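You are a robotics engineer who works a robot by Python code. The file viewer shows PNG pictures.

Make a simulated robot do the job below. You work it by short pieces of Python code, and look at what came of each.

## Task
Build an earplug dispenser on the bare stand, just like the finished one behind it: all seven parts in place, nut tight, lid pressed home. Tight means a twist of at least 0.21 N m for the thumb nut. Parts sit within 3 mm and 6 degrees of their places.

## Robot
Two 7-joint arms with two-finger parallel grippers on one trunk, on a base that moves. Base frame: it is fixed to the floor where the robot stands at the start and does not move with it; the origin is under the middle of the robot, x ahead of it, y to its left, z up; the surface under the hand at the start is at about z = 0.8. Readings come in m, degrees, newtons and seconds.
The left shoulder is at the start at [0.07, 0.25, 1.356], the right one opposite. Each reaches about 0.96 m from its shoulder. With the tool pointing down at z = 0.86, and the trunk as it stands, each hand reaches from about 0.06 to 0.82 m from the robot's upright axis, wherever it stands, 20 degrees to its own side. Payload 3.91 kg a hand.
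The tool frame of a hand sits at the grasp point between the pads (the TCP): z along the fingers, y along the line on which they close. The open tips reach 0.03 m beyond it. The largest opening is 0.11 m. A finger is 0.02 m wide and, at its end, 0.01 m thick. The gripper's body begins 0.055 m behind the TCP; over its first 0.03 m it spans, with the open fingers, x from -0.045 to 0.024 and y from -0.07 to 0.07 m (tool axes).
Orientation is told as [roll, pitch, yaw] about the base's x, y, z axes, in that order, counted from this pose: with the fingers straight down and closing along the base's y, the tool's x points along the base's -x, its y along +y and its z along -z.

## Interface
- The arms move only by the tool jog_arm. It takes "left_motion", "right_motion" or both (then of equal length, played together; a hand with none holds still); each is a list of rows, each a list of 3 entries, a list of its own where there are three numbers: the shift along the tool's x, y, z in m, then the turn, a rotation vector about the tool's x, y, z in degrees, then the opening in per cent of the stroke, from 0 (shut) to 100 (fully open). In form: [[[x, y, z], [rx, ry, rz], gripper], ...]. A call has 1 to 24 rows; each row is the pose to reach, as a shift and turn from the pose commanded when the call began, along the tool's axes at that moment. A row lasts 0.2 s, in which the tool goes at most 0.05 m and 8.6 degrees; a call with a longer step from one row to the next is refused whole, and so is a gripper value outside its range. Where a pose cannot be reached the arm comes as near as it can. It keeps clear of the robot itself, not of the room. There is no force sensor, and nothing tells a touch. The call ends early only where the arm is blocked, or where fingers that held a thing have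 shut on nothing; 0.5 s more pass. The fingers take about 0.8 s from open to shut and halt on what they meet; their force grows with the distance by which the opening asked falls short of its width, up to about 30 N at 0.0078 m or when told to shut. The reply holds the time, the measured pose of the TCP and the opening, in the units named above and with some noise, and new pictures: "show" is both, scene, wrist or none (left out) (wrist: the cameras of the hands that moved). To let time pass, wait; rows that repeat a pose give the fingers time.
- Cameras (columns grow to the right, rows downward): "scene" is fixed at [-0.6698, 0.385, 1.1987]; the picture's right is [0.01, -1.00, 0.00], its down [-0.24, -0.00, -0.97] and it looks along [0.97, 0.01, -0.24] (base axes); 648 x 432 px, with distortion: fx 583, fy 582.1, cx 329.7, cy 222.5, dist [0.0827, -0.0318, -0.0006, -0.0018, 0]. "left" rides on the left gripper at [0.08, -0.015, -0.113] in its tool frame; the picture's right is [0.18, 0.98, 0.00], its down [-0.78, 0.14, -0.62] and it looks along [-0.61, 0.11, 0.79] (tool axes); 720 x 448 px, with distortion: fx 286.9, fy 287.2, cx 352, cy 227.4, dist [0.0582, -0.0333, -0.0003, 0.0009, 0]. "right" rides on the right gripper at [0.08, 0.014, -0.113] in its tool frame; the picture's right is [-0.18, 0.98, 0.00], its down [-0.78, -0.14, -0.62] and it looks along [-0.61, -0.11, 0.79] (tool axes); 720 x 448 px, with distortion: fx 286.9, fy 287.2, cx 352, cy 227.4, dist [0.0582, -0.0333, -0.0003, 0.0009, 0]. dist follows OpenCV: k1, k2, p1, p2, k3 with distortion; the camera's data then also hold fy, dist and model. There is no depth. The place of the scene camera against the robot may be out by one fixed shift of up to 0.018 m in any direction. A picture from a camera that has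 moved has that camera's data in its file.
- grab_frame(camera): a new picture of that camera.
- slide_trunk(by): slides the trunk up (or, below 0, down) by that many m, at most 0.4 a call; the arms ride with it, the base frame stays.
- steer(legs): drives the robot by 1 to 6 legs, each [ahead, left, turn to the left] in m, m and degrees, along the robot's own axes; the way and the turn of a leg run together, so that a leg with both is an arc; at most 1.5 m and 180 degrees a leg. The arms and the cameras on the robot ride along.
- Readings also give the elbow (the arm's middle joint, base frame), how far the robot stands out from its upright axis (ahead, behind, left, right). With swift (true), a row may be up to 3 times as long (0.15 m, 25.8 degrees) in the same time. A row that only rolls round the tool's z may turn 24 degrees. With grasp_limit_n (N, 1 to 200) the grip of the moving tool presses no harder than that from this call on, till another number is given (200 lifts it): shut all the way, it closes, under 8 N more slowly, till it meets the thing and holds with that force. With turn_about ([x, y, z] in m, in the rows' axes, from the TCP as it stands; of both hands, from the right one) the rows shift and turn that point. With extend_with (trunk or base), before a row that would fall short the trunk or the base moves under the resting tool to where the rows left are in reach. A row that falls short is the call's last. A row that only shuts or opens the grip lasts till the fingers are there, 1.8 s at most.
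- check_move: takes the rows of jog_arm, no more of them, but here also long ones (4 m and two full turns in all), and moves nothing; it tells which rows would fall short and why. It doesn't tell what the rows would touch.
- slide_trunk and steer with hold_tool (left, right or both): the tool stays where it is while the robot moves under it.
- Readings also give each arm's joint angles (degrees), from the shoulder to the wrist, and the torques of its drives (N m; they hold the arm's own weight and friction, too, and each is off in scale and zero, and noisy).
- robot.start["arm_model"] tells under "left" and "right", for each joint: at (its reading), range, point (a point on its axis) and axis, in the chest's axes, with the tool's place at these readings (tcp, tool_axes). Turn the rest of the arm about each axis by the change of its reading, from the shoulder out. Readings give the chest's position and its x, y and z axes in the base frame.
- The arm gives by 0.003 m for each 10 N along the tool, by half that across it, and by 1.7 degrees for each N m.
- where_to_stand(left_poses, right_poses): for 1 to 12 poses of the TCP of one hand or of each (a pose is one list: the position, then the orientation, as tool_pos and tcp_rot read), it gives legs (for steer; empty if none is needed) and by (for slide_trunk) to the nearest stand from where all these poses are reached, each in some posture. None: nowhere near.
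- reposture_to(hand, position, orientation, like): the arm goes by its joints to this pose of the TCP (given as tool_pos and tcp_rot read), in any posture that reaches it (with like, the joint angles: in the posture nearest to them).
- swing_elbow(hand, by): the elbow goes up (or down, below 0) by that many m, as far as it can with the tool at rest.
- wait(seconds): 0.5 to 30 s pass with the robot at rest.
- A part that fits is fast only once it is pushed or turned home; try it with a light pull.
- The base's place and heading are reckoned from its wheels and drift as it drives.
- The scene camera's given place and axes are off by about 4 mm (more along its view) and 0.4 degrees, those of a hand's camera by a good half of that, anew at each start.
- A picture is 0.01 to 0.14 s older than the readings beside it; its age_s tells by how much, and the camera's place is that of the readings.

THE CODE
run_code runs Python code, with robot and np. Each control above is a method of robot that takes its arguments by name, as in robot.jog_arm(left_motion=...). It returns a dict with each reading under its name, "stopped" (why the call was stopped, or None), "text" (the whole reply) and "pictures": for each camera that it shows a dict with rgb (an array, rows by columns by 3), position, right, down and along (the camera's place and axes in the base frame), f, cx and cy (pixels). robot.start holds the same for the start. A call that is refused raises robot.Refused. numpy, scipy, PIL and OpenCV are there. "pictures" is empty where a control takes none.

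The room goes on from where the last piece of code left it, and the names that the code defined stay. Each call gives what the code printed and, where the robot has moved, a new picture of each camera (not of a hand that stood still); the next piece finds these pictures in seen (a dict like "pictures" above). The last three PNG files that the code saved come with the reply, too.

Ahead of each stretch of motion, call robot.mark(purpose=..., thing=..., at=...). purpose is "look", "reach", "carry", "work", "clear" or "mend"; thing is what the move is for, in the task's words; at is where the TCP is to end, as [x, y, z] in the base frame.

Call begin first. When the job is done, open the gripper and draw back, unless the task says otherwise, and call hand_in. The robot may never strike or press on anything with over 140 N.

Request:
begin()

```text
The code runs in /workdir/runs/start0.
t: 0.0
left_tool_pos: [0.4334, 0.5424, 1.0718]
left_tcp_rot: [0.0, 0.0, -0.1]
left_finger_gap: 0.1102
left_joint angles: [-7.5, 70.0, 9.1, 110.9, 71.7, -97.9, 16.8]
left_joint torques: [9.13, 19.86, 8.51, 3.85, 0.13, -0.06, -0.15]
left_elbow: [0.0725, 0.6267, 1.2209]
right_tool_pos: [0.5545, 0.0493, 1.1359]
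right_tcp_rot: [-0.1, 0.0, 0.0]
right_finger_gap: 0.1101
right_joint angles: [62.1, 5.1, -59.2, 91.7, 59.7, -115.4, 71.8]
right_joint torques: [16.28, -2.61, 10.62, 3.17, -0.13, 0.05, 0.18]
right_elbow: [0.4282, -0.2689, 1.179]
trunk travel left (down, up): [-0.791, 0.149]
robot x, y, heading: [-0.0005, 0.0012, 0.4]
stands out: [0.605, 0.29, 0.707, 0.339]
chest position: [0.0047, 0.0019, 1.3554]
chest axes: [[1.0, 0.0, -0.0032], [0.0, 1.0, -0.002], [0.0032, 0.002, 1.0]]
at 0 s; pictures: scene, right, left
```

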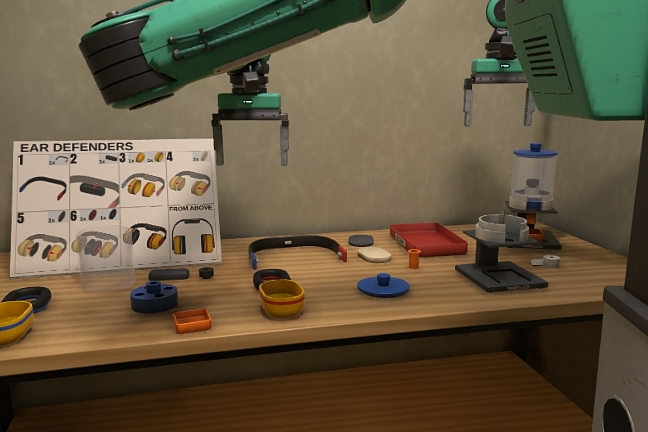

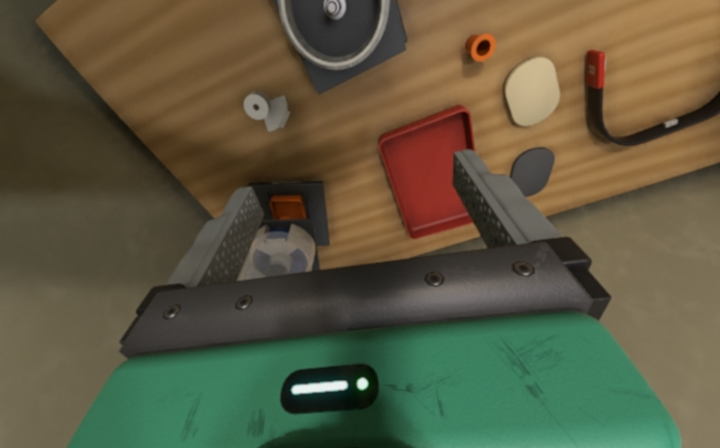

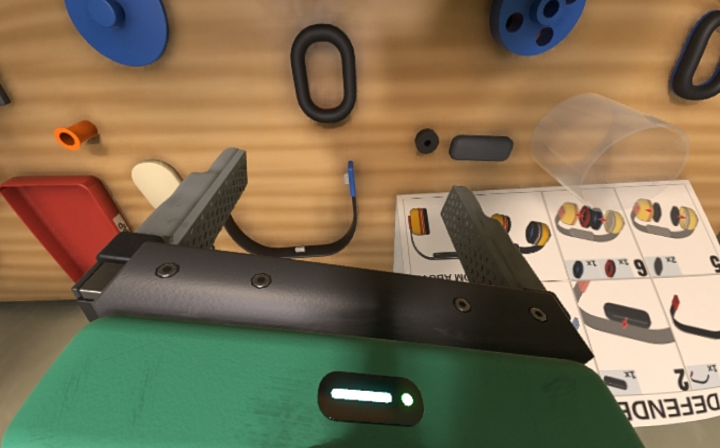

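```python
import numpy as np, cv2, os
from PIL import Image
S=robot.start
print(S.keys())
print(S['text'] if 'text' in S else '')
for k,p in S['pictures'].items():
    print(k,{a:(b if a!='rgb' else b.shape) for a,b in p.items()})
print(S['arm_model'])
def crop(p,box,scale,name):
    im=Image.fromarray(p['rgb']).crop(box)
    im=im.resize((int(im.width*scale),int(im.height*scale)),Image.LANCZOS)
    im.save(name)
P0=S['pictures']
crop(P0['scene'],(430,120,610,310),6,'a.png')
crop(P0['scene'],(0,200,330,350),4,'b.png')
crop(P0['right'],(200,0,520,290),4,'c.png')
```

```text
dict_keys(['stopped', 'text', 't', 'left_tool_pos', 'left_tcp_rot', 'left_finger_gap', 'left_joint angles', 'left_joint torques', 'left_elbow', 'right_tool_pos', 'right_tcp_rot', 'right_finger_gap', 'right_joint angles', 'right_joint torques', 'right_elbow', 'trunk travel left (down, up)', 'robot x, y, heading', 'stands out', 'chest position', 'chest axes', 'pictures', 'arm_model'])
t: 0.0
left_tool_pos: [0.4334, 0.5424, 1.0718]
left_tcp_rot: [0.0, 0.0, -0.1]
left_finger_gap: 0.1102
left_joint angles: [-7.5, 70.0, 9.1, 110.9, 71.7, -97.9, 16.8]
left_joint torques: [9.13, 19.86, 8.51, 3.85, 0.13, -0.06, -0.15]
left_elbow: [0.0725, 0.6267, 1.2209]
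right_tool_pos: [0.5545, 0.0493, 1.1359]
right_tcp_rot: [-0.1, 0.0, 0.0]
right_finger_gap: 0.1101
right_joint angles: [62.1, 5.1, -59.2, 91.7, 59.7, -115.4, 71.8]
right_joint torques: [16.28, -2.61, 10.62, 3.17, -0.13, 0.05, 0.18]
right_elbow: [0.4282, -0.2689, 1.179]
trunk travel left (down, up): [-0.791, 0.149]
robot x, y, heading: [-0.0005, 0.0012, 0.4]
stands out: [0.605, 0.29, 0.707, 0.339]
chest position: [0.0047, 0.0019, 1.3554]
chest axes: [[1.0, 0.0, -0.0032], [0.0, 1.0, -0.002], [0.0032, 0.002, 1.0]]
scene {'position': array([-0.6698,  0.385 ,  1.1987]), 'right': array([ 0.0143, -0.9999,  0.    ]), 'down': array([-0.2415, -0.0034, -0.9704]), 'along': array([ 0.9703,  0.0138, -0.2415]), 'f': 583.0, 'cx': 329.7, 'cy': 222.5, 'fy': 582.1, 'dist': array([ 0.0827, -0.0318, -0.0006, -0.0018,  0.    ]), 'model': 'radial', 'age_s': 0.026, 'rgb': (432, 648, 3)}
right {'position': array([0.4748, 0.0632, 1.2489]), 'right': array([ 1.780e-01,  9.841e-01, -5.000e-04]), 'down': array([ 0.7751, -0.1399,  0.6162]), 'along': array([ 0.6063, -0.11  , -0.7876]), 'f': 286.9, 'cx': 352.0, 'cy': 227.4, 'fy': 287.2, 'dist': array([ 0.0582, -0.0333, -0.0003,  0.0009,  0.    ]), 'model': 'radial', 'age_s': 0.02, 'rgb': (448, 720, 3)}
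left {'position': array([0.3538, 0.5259, 1.187 ]), 'right': array([-0.1788,  0.9839, -0.002 ]), 'down': array([0.7755, 0.1421, 0.6151]), 'along': array([ 0.6055,  0.1085, -0.7884]), 'f': 286.9, 'cx': 352.0, 'cy': 227.4, 'fy': 287.2, 'dist': array([ 0.0582, -0.0333, -0.0003,  0.0009,  0.    ]), 'model': 'radial', 'age_s': 0.045, 'rgb': (448, 720, 3)}
{'left': {'at': [-7.46, 70.02, 9.06, 110.93, 71.67, -97.87, 16.76], 'range': [[-66.0, 170.0], [-23.0, 147.0], [-147.0, 147.0], [2.0, 144.0], [-164.0, 164.0], [-115.0, 115.0], [-172.0, 172.0]], 'point': [[0.0656, 0.1716, 0.0009], [0.0656, 0.2472, 0.0011], [0.0604, 0.3601, -0.0394], [0.0683, 0.6245, -0.1333], [0.1868, 0.6086, -0.1228], [0.4253, 0.5367, -0.0874], [0.4256, 0.5369, -0.1424]], 'axis': [[0.0, -1.0, -0.002], [0.9919, 0.0003, -0.1267], [0.0433, -0.9405, 0.3371], [0.0387, -0.3356, -0.9412], [-0.9479, 0.2858, -0.1408], [-0.288, -0.9576, -0.0045], [-0.0051, -0.0032, 1.0]], 'slides': [False, False, False, False, False, False, False], 'tcp': [0.4263, 0.5373, -0.2774], 'tool_axes': [[-1.0, -0.0004, -0.0051], [-0.0004, 1.0, 0.0032], [0.0051, 0.0032, -1.0]]}, 'right': {'at': [62.11, 5.12, -59.21, 91.68, 59.73, -115.38, 71.79], 'range': [[-66.0, 170.0], [-23.0, 147.0], [-147.0, 147.0], [2.0, 144.0], [-164.0, 164.0], [-115.0, 115.0], [-172.0, 172.0]], 'point': [[0.0656, -0.1772, 0.0002], [0.0656, -0.2528, 0.0], [0.1715, -0.2634, -0.0556], [0.4245, -0.271, -0.1769], [0.4754, -0.1708, -0.1346], [0.5459, 0.0448, -0.0258], [0.5462, 0.045, -0.0808]], 'axis': [[0.0, -1.0, -0.002], [-0.4649, 0.0018, -0.8854], [0.8818, -0.0883, -0.4632], [0.3589, -0.5115, 0.7808], [0.28, 0.857, 0.4327], [0.9499, -0.3125, 0.0043], [0.0055, 0.003, -1.0]], 'slides': [False, False, False, False, False, False, False], 'tcp': [0.5469, 0.0454, -0.2158], 'tool_axes':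 [[-1.0, 0.0001, -0.0055], [0.0001, 1.0, 0.003], [0.0055, 0.003, -1.0]]}}
at 0 s; pictures: a.png, b.png, c.png
```

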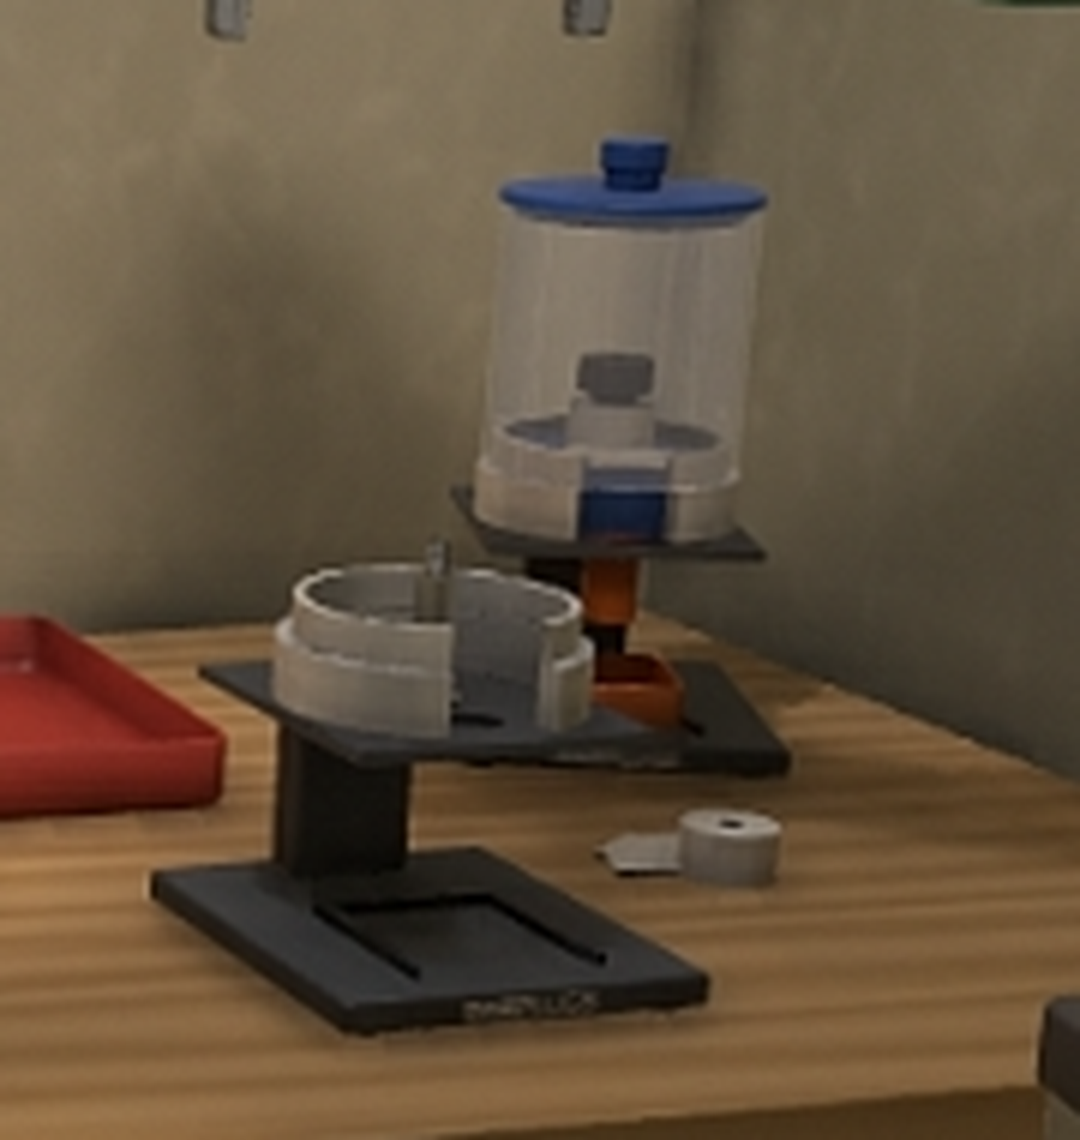

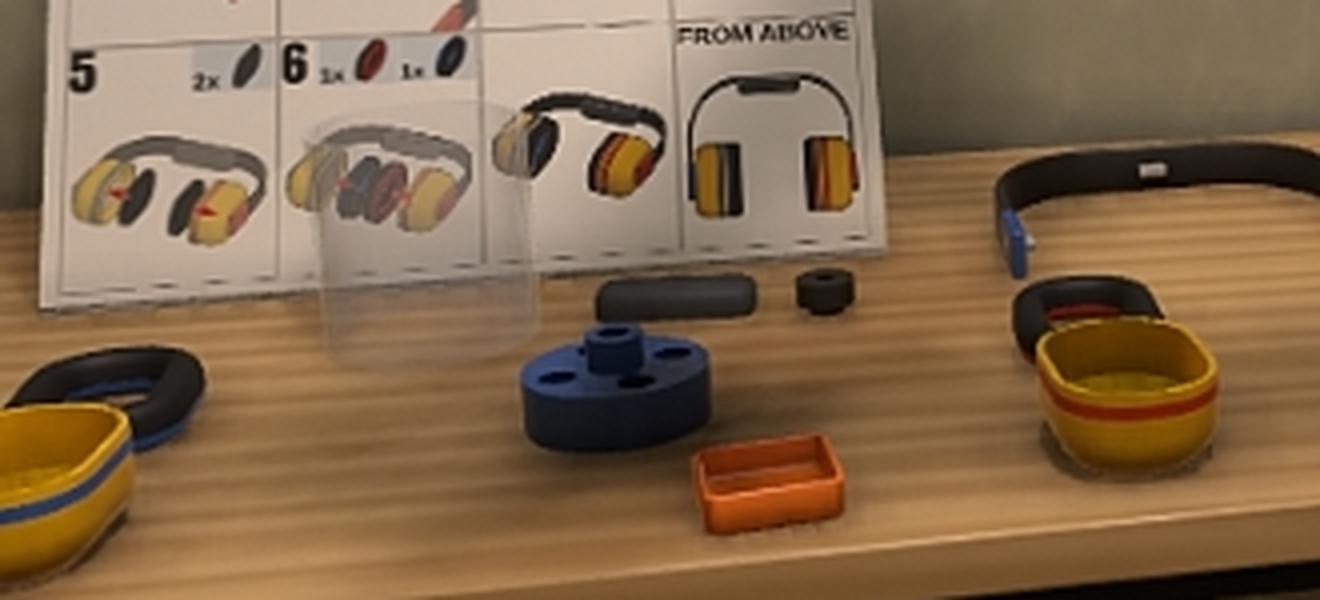

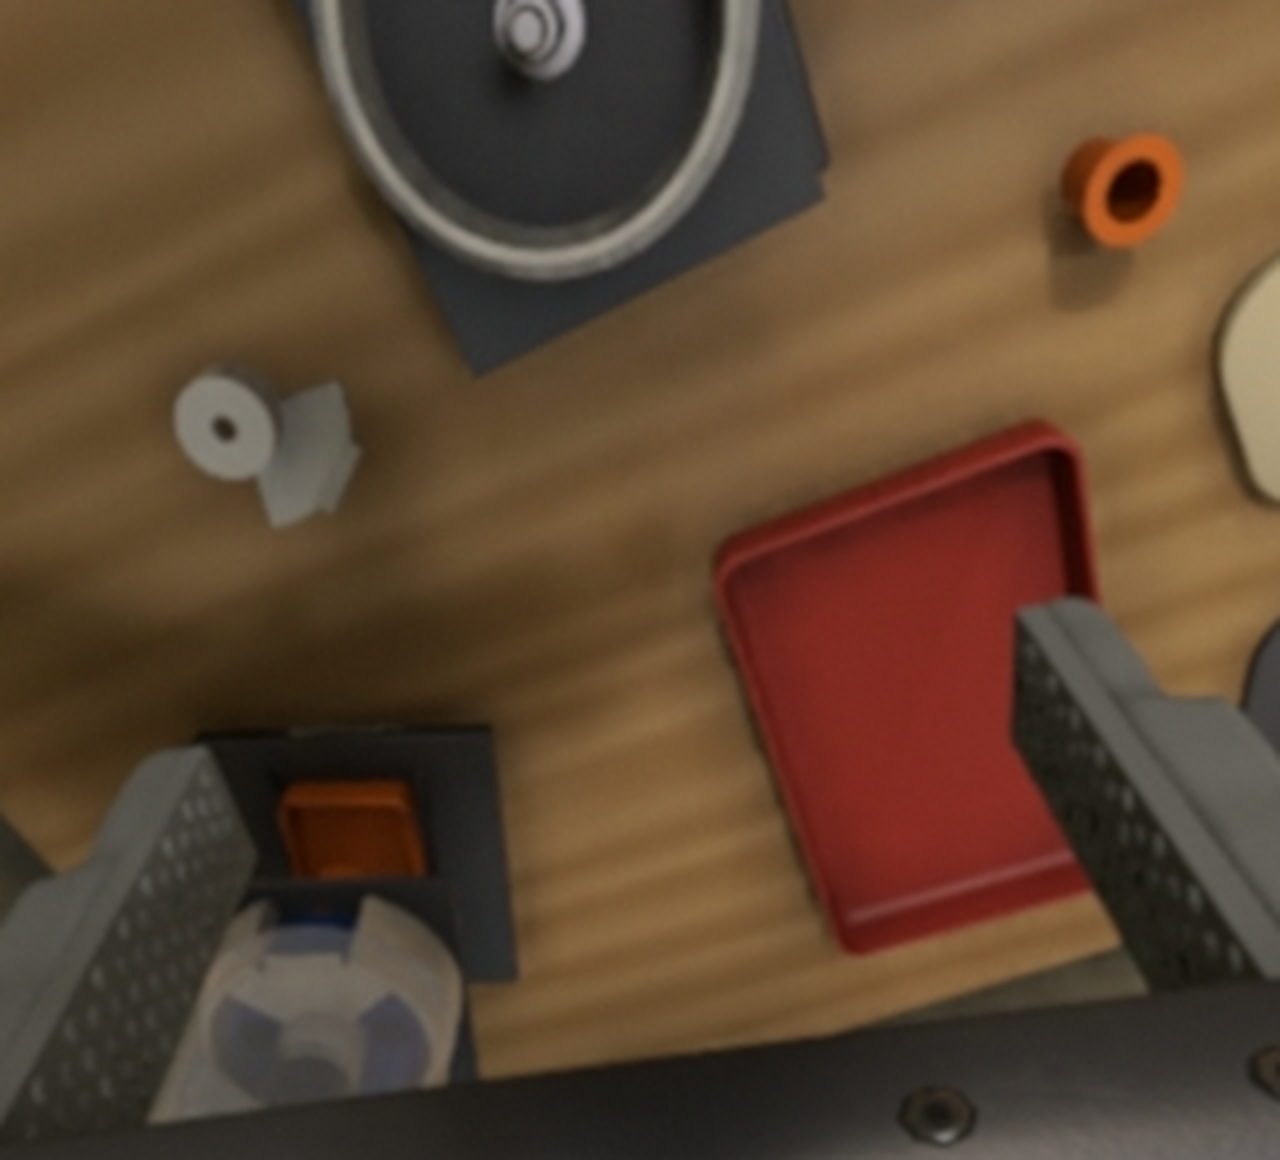

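```python
from scipy.spatial.transform import Rotation as Rot
from scipy.optimize import least_squares
def camR(p):
    R=np.array([p['right'],p['down'],p['along']],float)
    U,_,Vt=np.linalg.svd(R); return U@Vt
def Kof(p): return np.array([[p['f'],0,p['cx']],[0,p.get('fy',p['f']),p['cy']],[0,0,1.]])
def proj(p,X):
    X=np.atleast_2d(np.array(X,float))
    Xc=(X-p['position'])@camR(p).T
    uv,_=cv2.projectPoints(Xc.reshape(-1,1,3),np.zeros(3),np.zeros(3),Kof(p),np.array(p['dist'],float))
    return uv.reshape(-1,2)
def ray(p,uv):
    uv=np.atleast_2d(np.array(uv,float))
    n=cv2.undistortPointsIter(uv.reshape(-1,1,2),Kof(p),np.array(p['dist'],float),None,None,(cv2.TERM_CRITERIA_COUNT|cv2.TERM_CRITERIA_EPS,50,1e-9)).reshape(-1,2)
    d=np.c_[n,np.ones(len(n))]@camR(p)
    return d/np.linalg.norm(d,axis=1,keepdims=True)
def bp(p,uv,z):
    d=ray(p,uv); t=(z-p['position'][2])/d[:,2]
    return p['position']+d*t[:,None]
def tri(obs):
    A=np.zeros((3,3));b=np.zeros(3)
    for p,uv in obs:
        d=ray(p,uv)[0];M=np.eye(3)-np.outer(d,d);A+=M;b+=M@p['position']
    X=np.linalg.solve(A,b)
    return X,[np.round(proj(p,X)[0]-np.array(uv),1) for p,uv in obs]
def avg(cam,n=8):
    ps=[]
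    for i in range(n):
        r=robot.grab_frame(camera=cam); ps.append(r['pictures'][cam])
    q=dict(ps[-1])
    q['rgbf']=np.mean([p['rgb'].astype(float) for p in ps],0)
    q['rgb']=np.clip(q['rgbf']+.5,0,255).astype(np.uint8)
    for k in ['position','right','down','along']:
        q[k]=np.mean([p[k] for p in ps],0)
    return q
def view(p,box,scale,name,gamma=1.0,grid=10,pts=None,lines=None):
    x0,y0,x1,y1=box
    src=p.get('rgbf',p['rgb']).astype(np.float32)
    M=np.array([[scale,0,-x0*scale],[0,scale,-y0*scale]],float)
    im=cv2.warpAffine(src,M,(int((x1-x0)*scale),int((y1-y0)*scale)),flags=cv2.INTER_CUBIC)
    im=(np.clip(im/255,0,1)**gamma*255).astype(np.uint8).copy()
    if grid:
        for x in range(int(np.ceil(x0/grid))*grid,int(x1),grid):
            X=int((x-x0)*scale); cv2.line(im,(X,0),(X,8),(255,255,0),1); cv2.putText(im,str(x),(X-12,20),0,0.38,(255,255,0),1)
            for y in range(int(np.ceil(y0/grid))*grid,int(y1),grid):
                cv2.circle(im,(X,int((y-y0)*scale)),1,(0,255,255),-1)
        for y in range(int(np.ceil(y0/grid))*grid,int(y1),grid):
            Y=int((y-y0)*scale); cv2.line(im,(0,Y),(8,Y),(255,255,0),1); cv2.putText(im,str(y),(10,Y+4),0,0.38,(255,255,0),1)
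    if pts is not None:
        for u in proj(p,pts):
            cv2.drawMarker(im,(int(round((u[0]-x0)*scale)),int(round((u[1]-y0)*scale))),(0,255,0),cv2.MARKER_CROSS,10,1)
    if lines is not None:
        for L in lines:
            u=(proj(p,L)-[x0,y0])*scale
            cv2.polylines(im,[np.round(u*16).astype(np.int32)],False,(0,255,0),1,cv2.LINE_AA,4)
    Image.fromarray(im).save(name)
def circ(c,r,n=72):
    a=np.linspace(0,2*np.pi,n+1); return np.c_[c[0]+r*np.cos(a),c[1]+r*np.sin(a),np.full(n+1,c[2])]
sc0=avg('scene',12); r0=avg('right',12); l0=avg('left',12)
print(robot.grab_frame(camera='scene')['text'])
view(sc0,(490,135,580,260),10,'a.png',0.7)
view(sc0,(445,200,575,300),10,'b.png',0.7)
view(r0,(230,170,340,280),10,'c.png',0.6)
```

```text
taken
at 0 s; pictures: a.png, b.png, c.png
```

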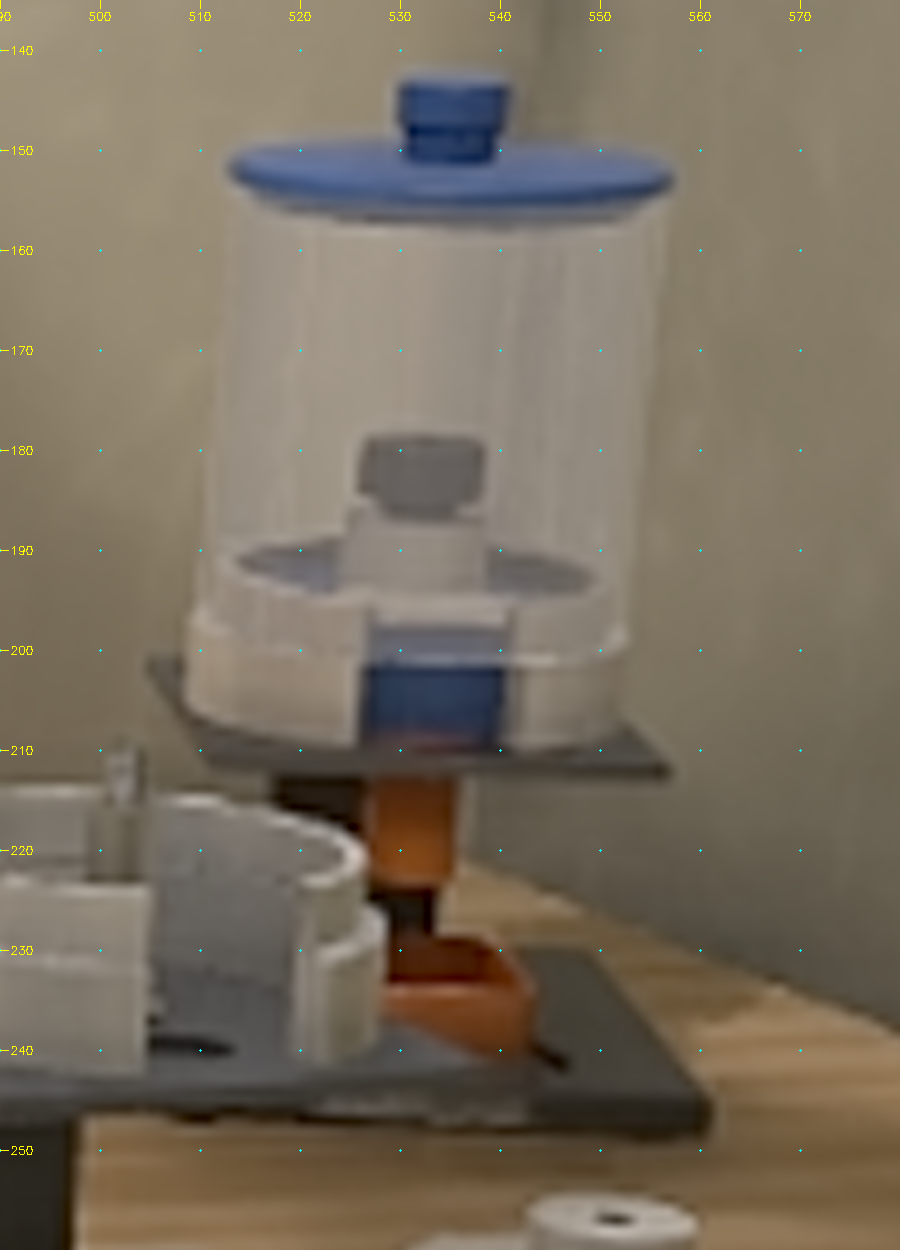

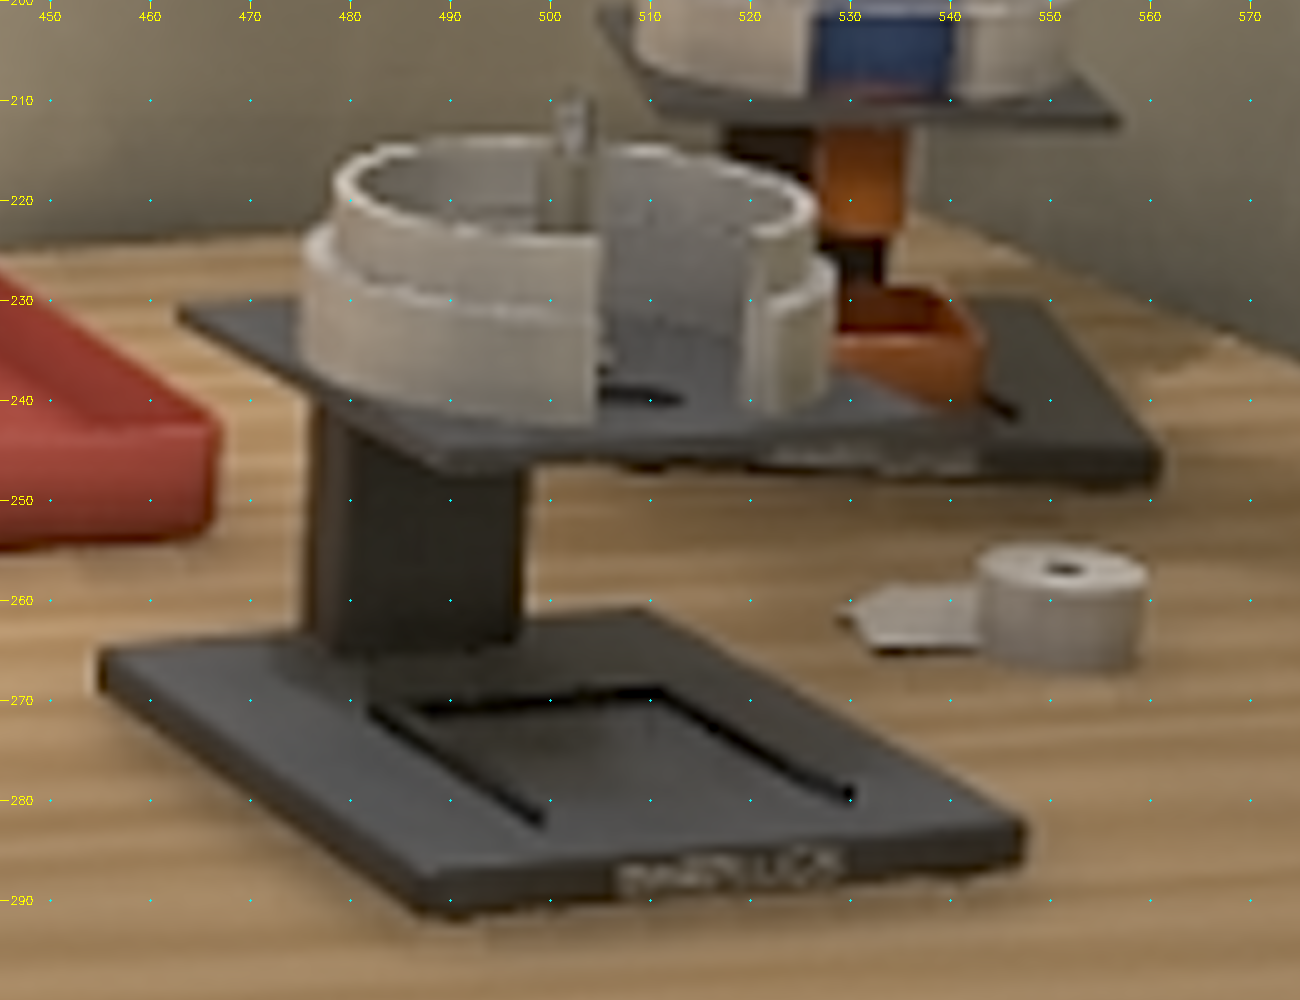

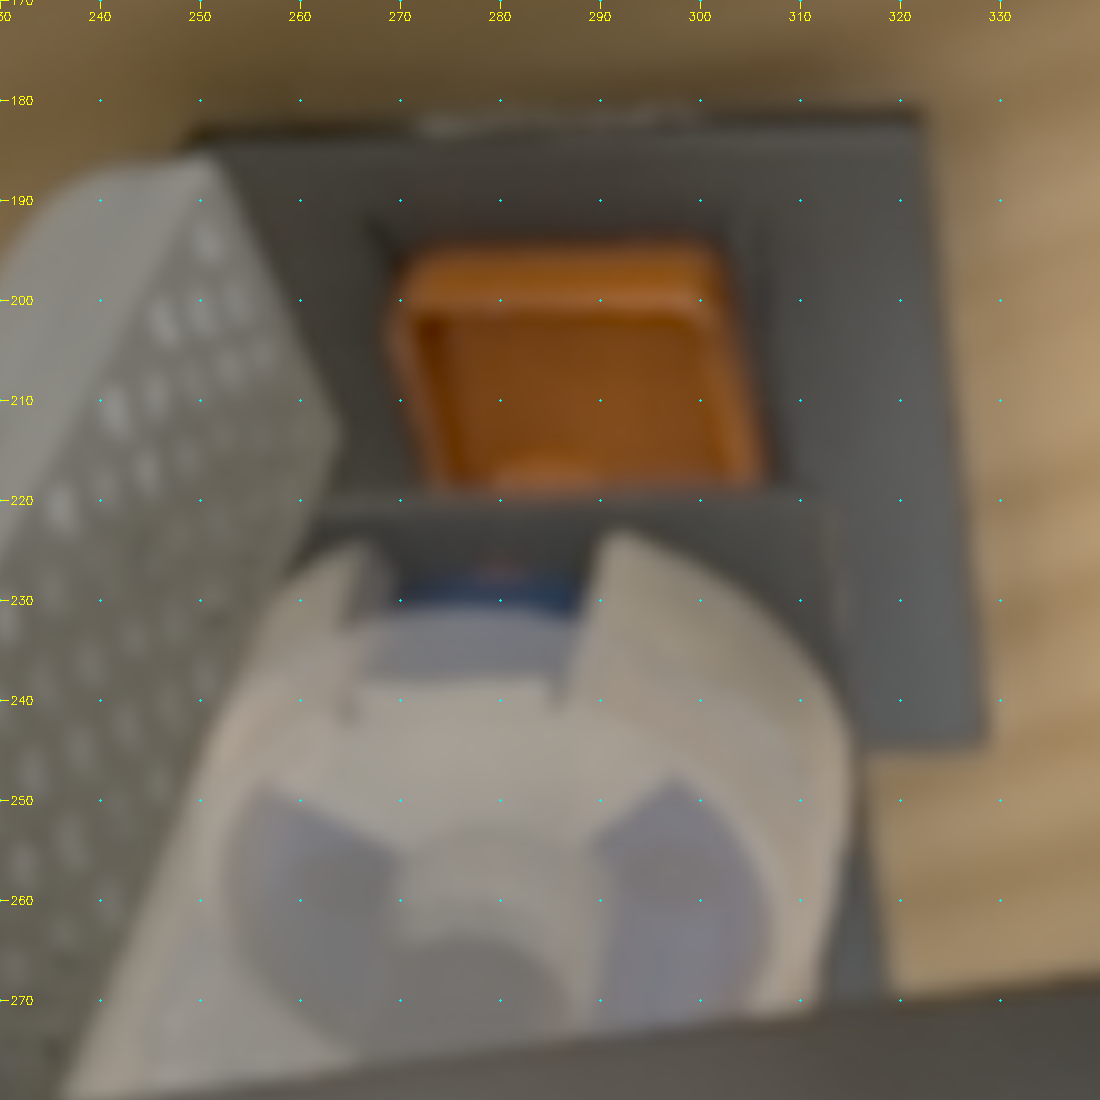

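```python
view(r0,(230,0,420,140),7,'a.png',0.7)
view(sc0,(345,225,435,305),12,'b.png',0.7)
view(sc0,(70,215,230,340),8,'c.png',0.7)
```

```text
at 0 s; pictures: a.png, b.png, c.png
```

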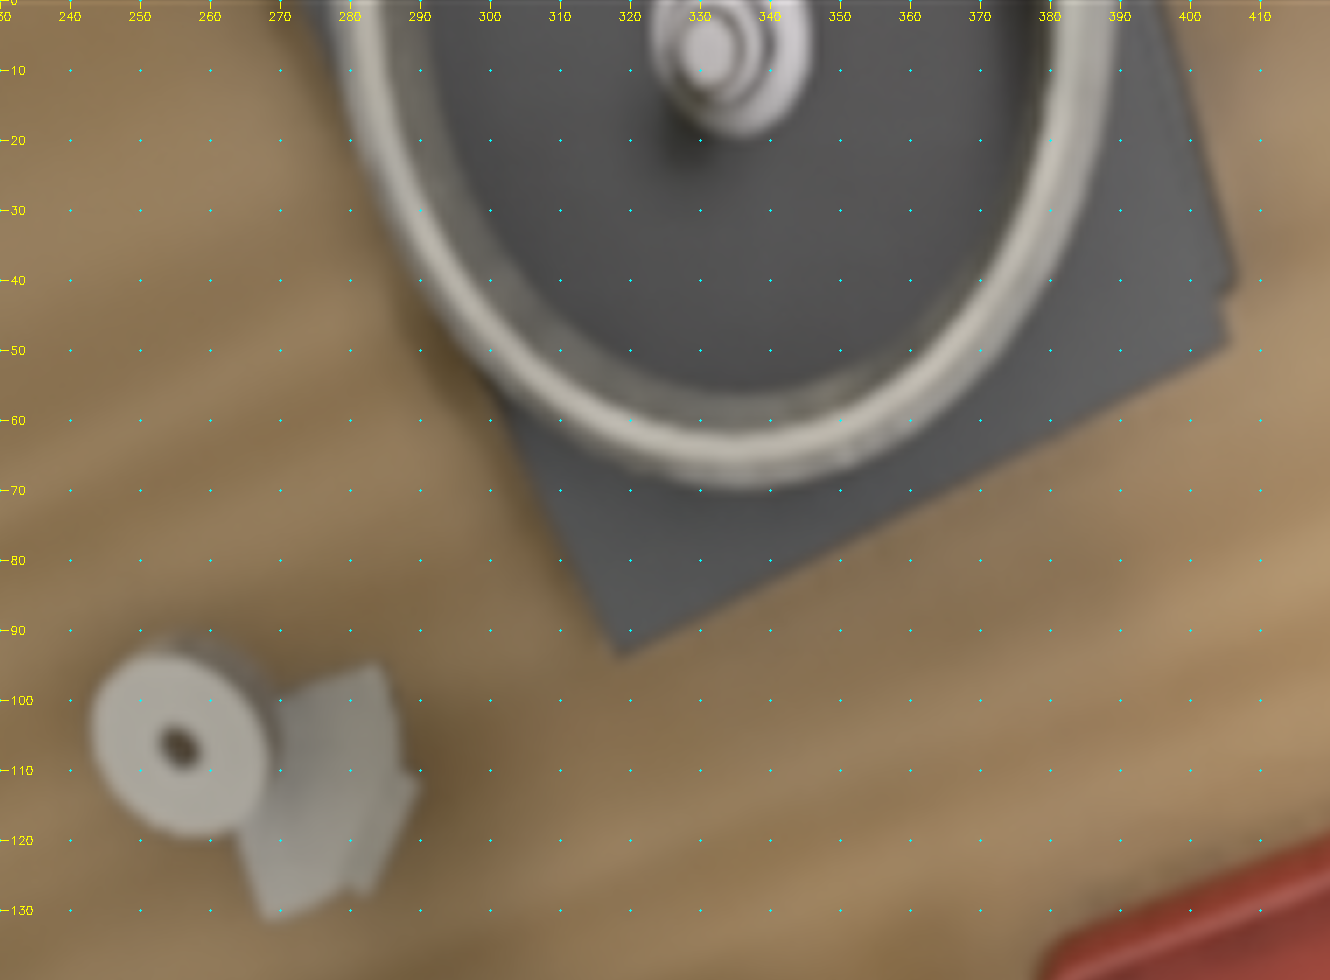

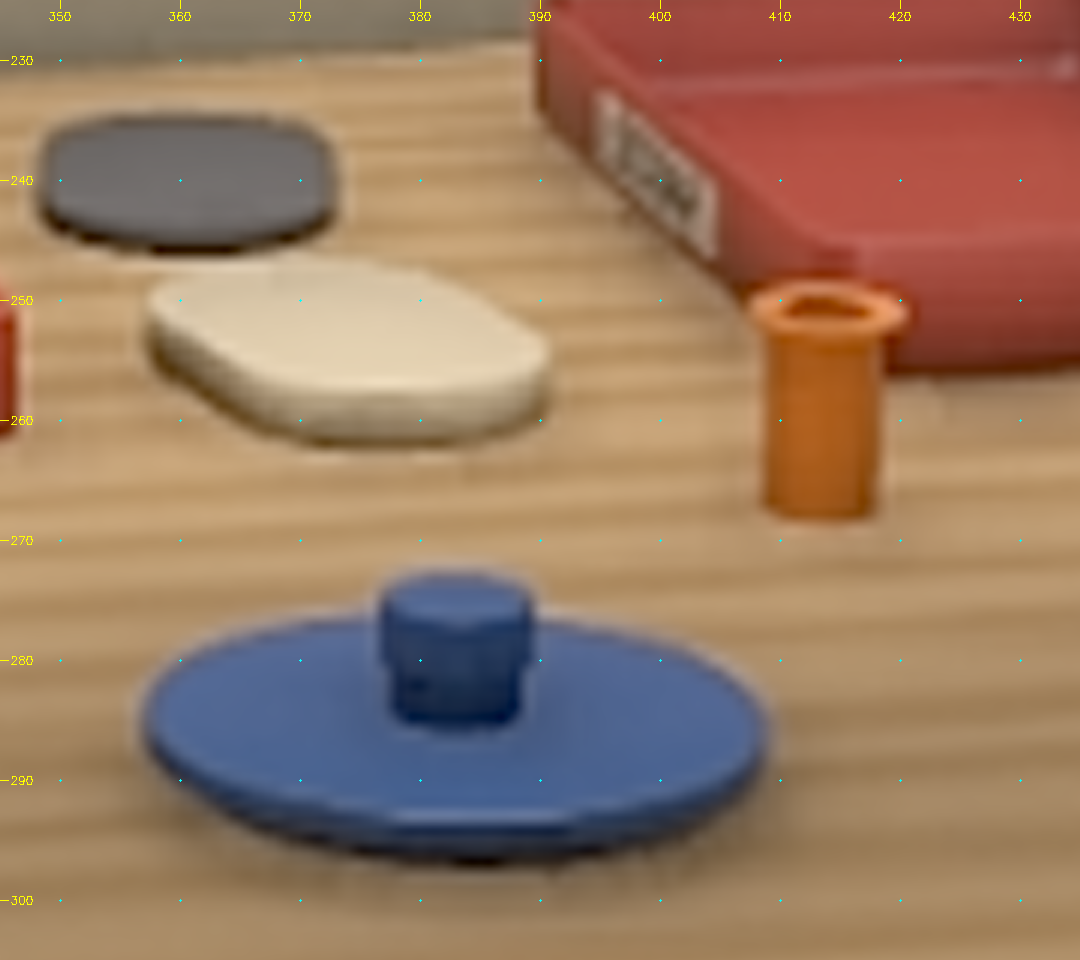

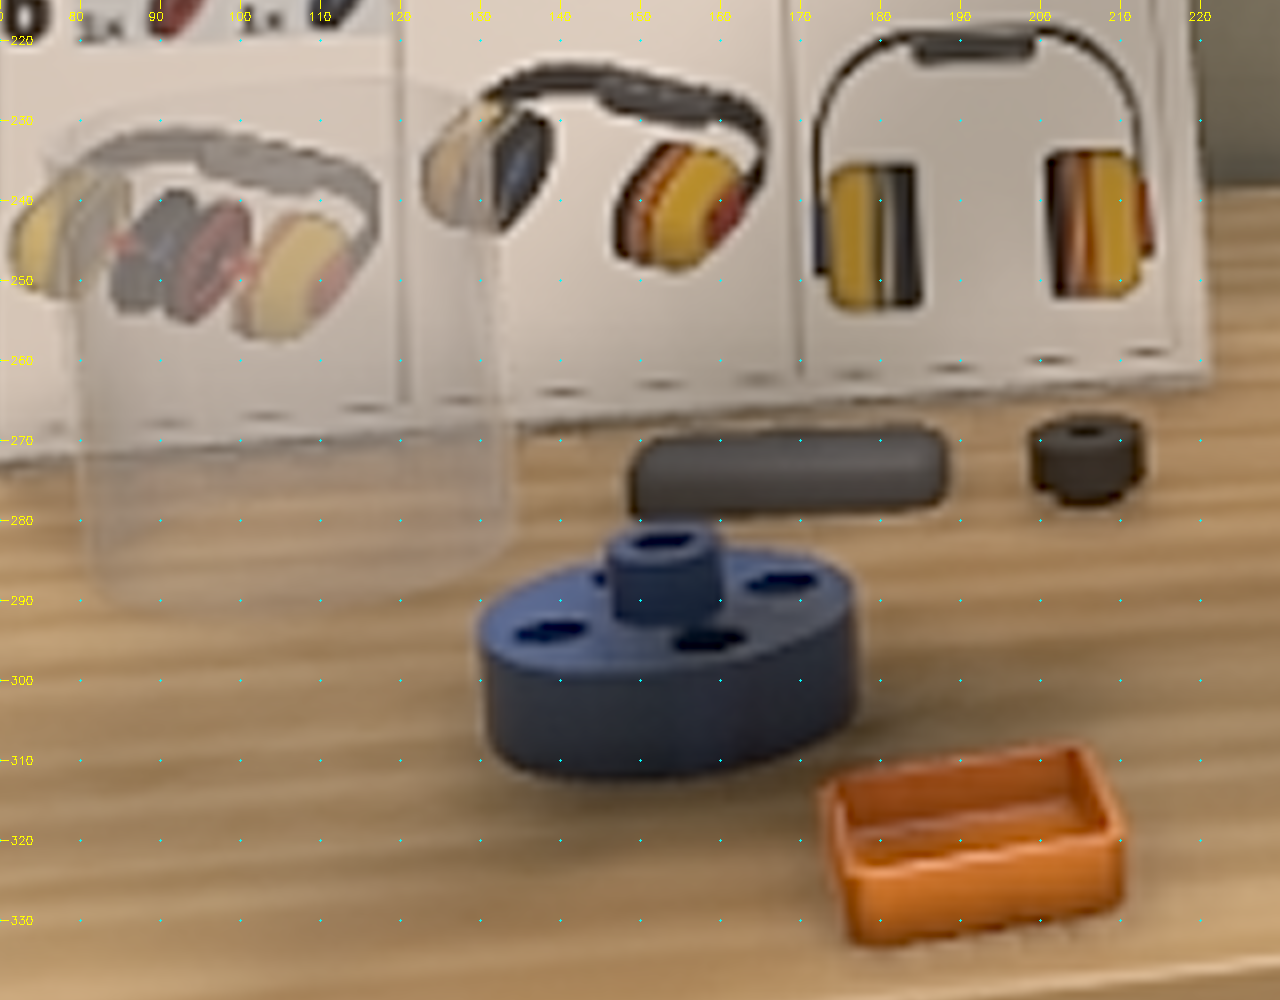

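```python
view(l0,(400,0,720,210),4,'a.png',0.8,20)
view(l0,(40,0,200,170),7,'b.png',0.8)
view(r0,(450,20,520,80),12,'c.png',0.8)
```

```text
at 0 s; pictures: a.png, b.png, c.png
```

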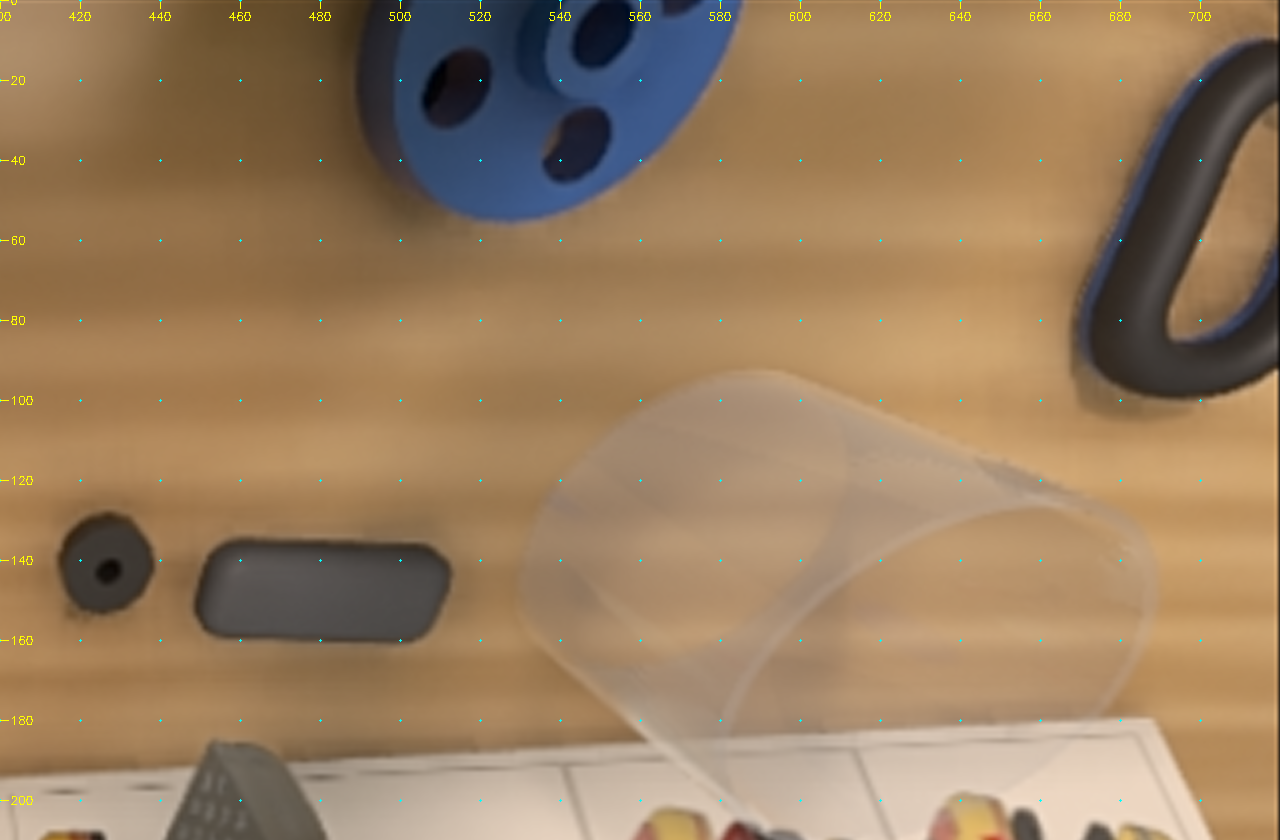

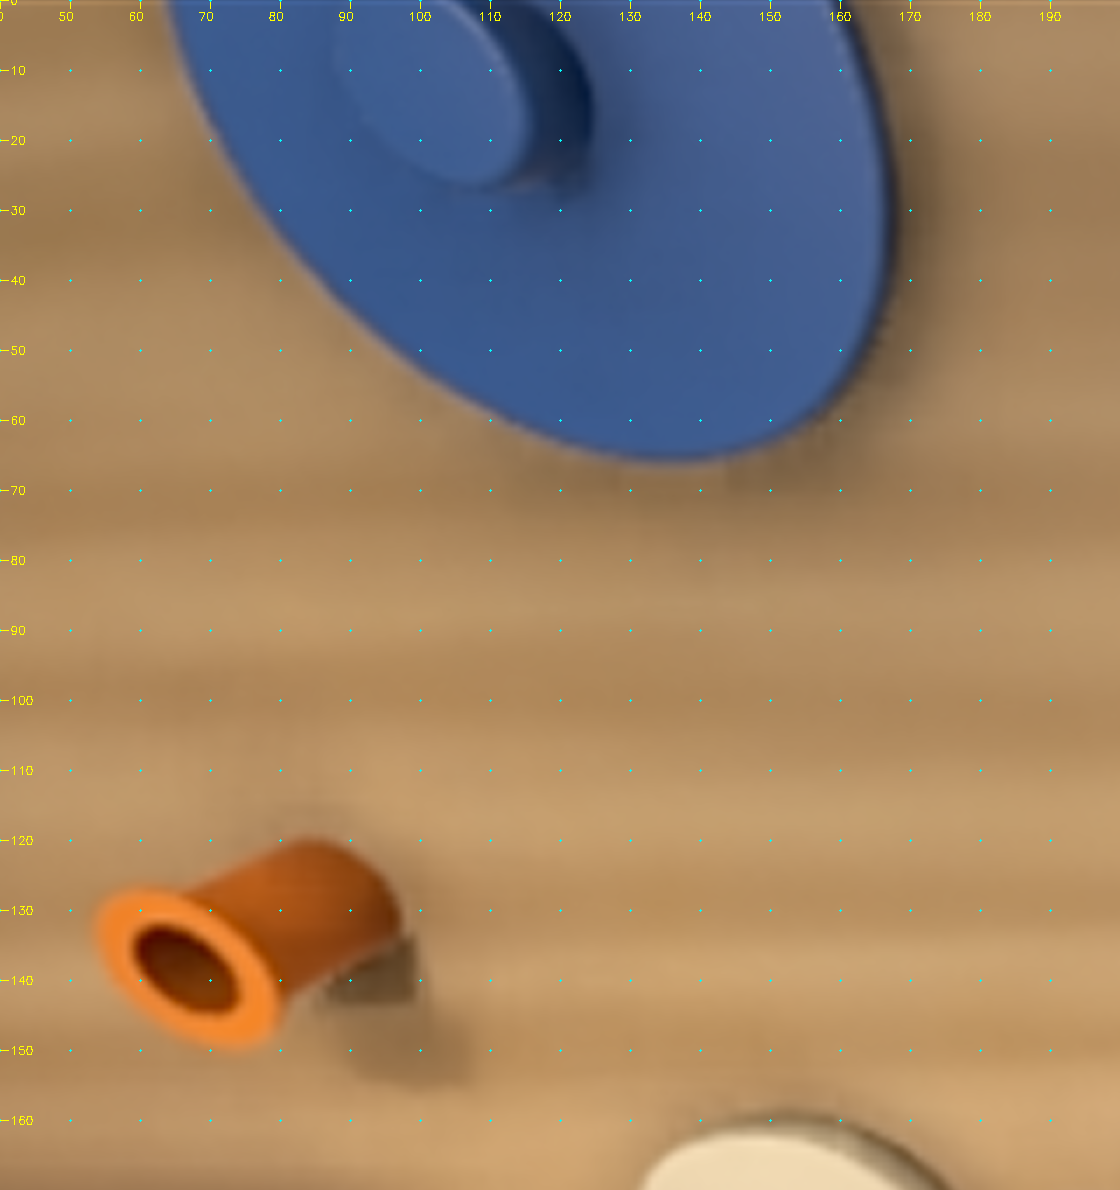

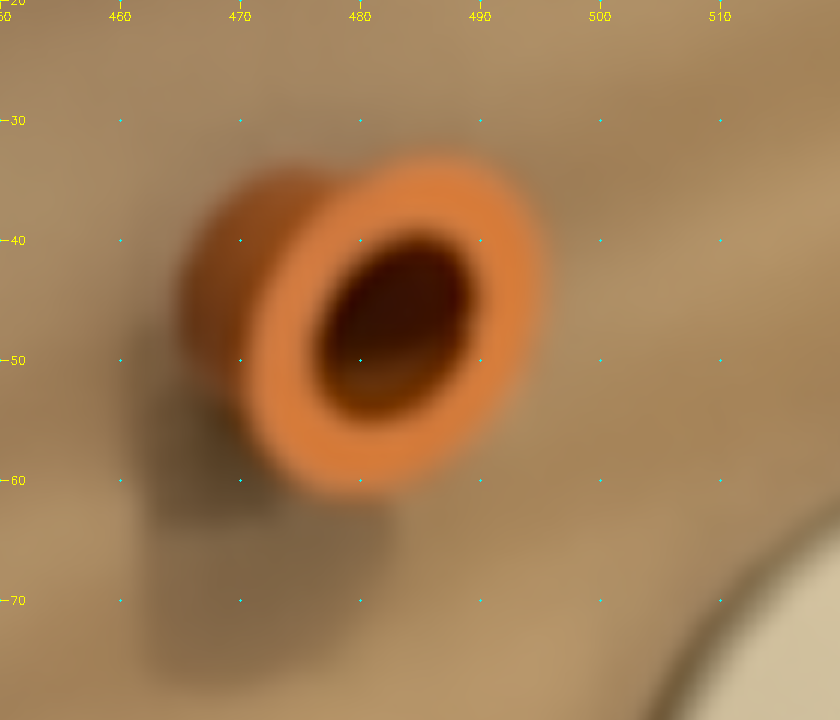

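```python
np.set_printoptions(precision=4,suppress=True,linewidth=150)
print('spout top LR',tri([(l0,(66.7,138.4)),(r0,(482.8,47.1))]))
print('spout top SR',tri([(sc0,(413.9,250.7)),(r0,(482.8,47.1))]))
print('spout top SL',tri([(sc0,(413.9,250.7)),(l0,(66.7,138.4))]))
print('baffle top',tri([(sc0,(551.4,256.8)),(r0,(255.7,106.8))]))
print('stud top',tri([(sc0,(502.5,210.5)),(r0,(331,7))]))
print('nut top',tri([(sc0,(205.5,268.9)),(l0,(427,142.6))]))
print('wheel top',tri([(sc0,(152.7,282.7)),(l0,(550.7,8))]))
print('lid top',tri([(sc0,(383,274.8)),(l0,(101.5,11.5))]))
print('deck corner',tri([(sc0,(463,231)),(r0,(405.7,49.2))]))
print('base corner',tri([(sc0,(455,265.3)),(r0,(407,41))]))
print('model base corner',tri([(sc0,(561,245.3)),(r0,(248,185))]))
for n,uv in dict(bFL=(488,291.8),bFR=(547.5,286),bBL=(455,269),trayFL=(177,333),trayFR=(210.5,328),spoutbot=(413.5,267),wheelfront=(152,312.3),hopF=(105,292),tableFront1=(100,356),tableFront2=(500,311)).items():
    print(n,bp(sc0,uv,0.8))
```

```text
spout top LR (array([0.5482, 0.208 , 0.8403]), [array([0.1, 0.2]), array([-0.1, -0.2])])
spout top SR (array([0.5514, 0.2155, 0.8304]), [array([1.6, 0.7]), array([3.2, 0.4])])
spout top SL (array([0.5455, 0.2153, 0.8386]), [array([ 2.2, -2.1]), array([ 6.7, -1.4])])
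baffle top (array([ 0.5699, -0.0886,  0.8153]), [array([ 2.6, -0.4]), array([3.9, 0.1])])
stud top (array([0.4792, 0.0497, 0.9386]), [array([2.9, 0. ]), array([6.6, 0.7])])
nut top (array([0.4827, 0.6551, 0.8106]), [array([2. , 0.4]), array([3.1, 0.4])])
wheel top (array([0.3276, 0.7157, 0.8363]), [array([1.3, 0.5]), array([2.8, 0.2])])
lid top (array([0.4062, 0.2918, 0.8303]), [array([ 2.7, -1.9]), array([ 7.5, -0.2])])
deck corner (array([0.5286, 0.1163, 0.8819]), [array([1.9, 0.4]), array([3.8, 0.4])])
base corner (array([0.5311, 0.1287, 0.8048]), [array([1.9, 0.5]), array([3.1, 0.3])])
model base corner (array([ 0.6912, -0.1544,  0.8069]), [array([ 2.4, -0.6]), array([ 3.4, -0.2])])
bFL [[0.3879 0.0979 0.8   ]]
bFR [[ 0.423  -0.0254  0.8   ]]
bBL [[0.5234 0.134  0.8   ]]
trayFL [[0.1961 0.6412 0.8   ]]
trayFR [[0.215  0.5921 0.8   ]]
spoutbot [[0.5353 0.2208 0.8   ]]
wheelfront [[0.2805 0.7071 0.8   ]]
hopF [[0.3792 0.8257 0.8   ]]
tableFront1 [[0.1182 0.7315 0.8   ]]
tableFront2 [[0.2939 0.1006 0.8   ]]
at 0 s; pictures: none, as the robot has not moved
```

```python
for cam in ['left','right']:
    for i in range(4):
        r=robot.grab_frame(camera=cam);p=r['pictures'][cam]
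        print(cam,p['position'],p['right'],p['along'],p['age_s'])
print(r.keys())
view(sc0,(200,50,300,175),9,'a.png',0.7)
view(sc0,(450,10,550,135),9,'b.png',0.7)
view(l0,(60,130,620,380),2.5,'c.png',0.7,20)
```

```text
left [0.3538 0.5259 1.187 ] [-0.1788  0.9839 -0.002 ] [ 0.6055  0.1085 -0.7884] 0.045
left [0.3538 0.5259 1.187 ] [-0.1788  0.9839 -0.002 ] [ 0.6055  0.1085 -0.7884] 0.045
left [0.3538 0.5259 1.187 ] [-0.1788  0.9839 -0.002 ] [ 0.6055  0.1085 -0.7884] 0.045
left [0.3538 0.5259 1.187 ] [-0.1788  0.9839 -0.002 ] [ 0.6055  0.1085 -0.7884] 0.045
right [0.4748 0.0632 1.2489] [ 0.178   0.9841 -0.0005] [ 0.6063 -0.11   -0.7876] 0.02
right [0.4748 0.0632 1.2489] [ 0.178   0.9841 -0.0005] [ 0.6063 -0.11   -0.7876] 0.02
right [0.4748 0.0632 1.2489] [ 0.178   0.9841 -0.0005] [ 0.6063 -0.11   -0.7876] 0.02
right [0.4748 0.0632 1.2489] [ 0.178   0.9841 -0.0005] [ 0.6063 -0.11   -0.7876] 0.02
dict_keys(['stopped', 'text', 'taken', 'pictures'])
at 0 s; pictures: a.png, b.png, c.png
```

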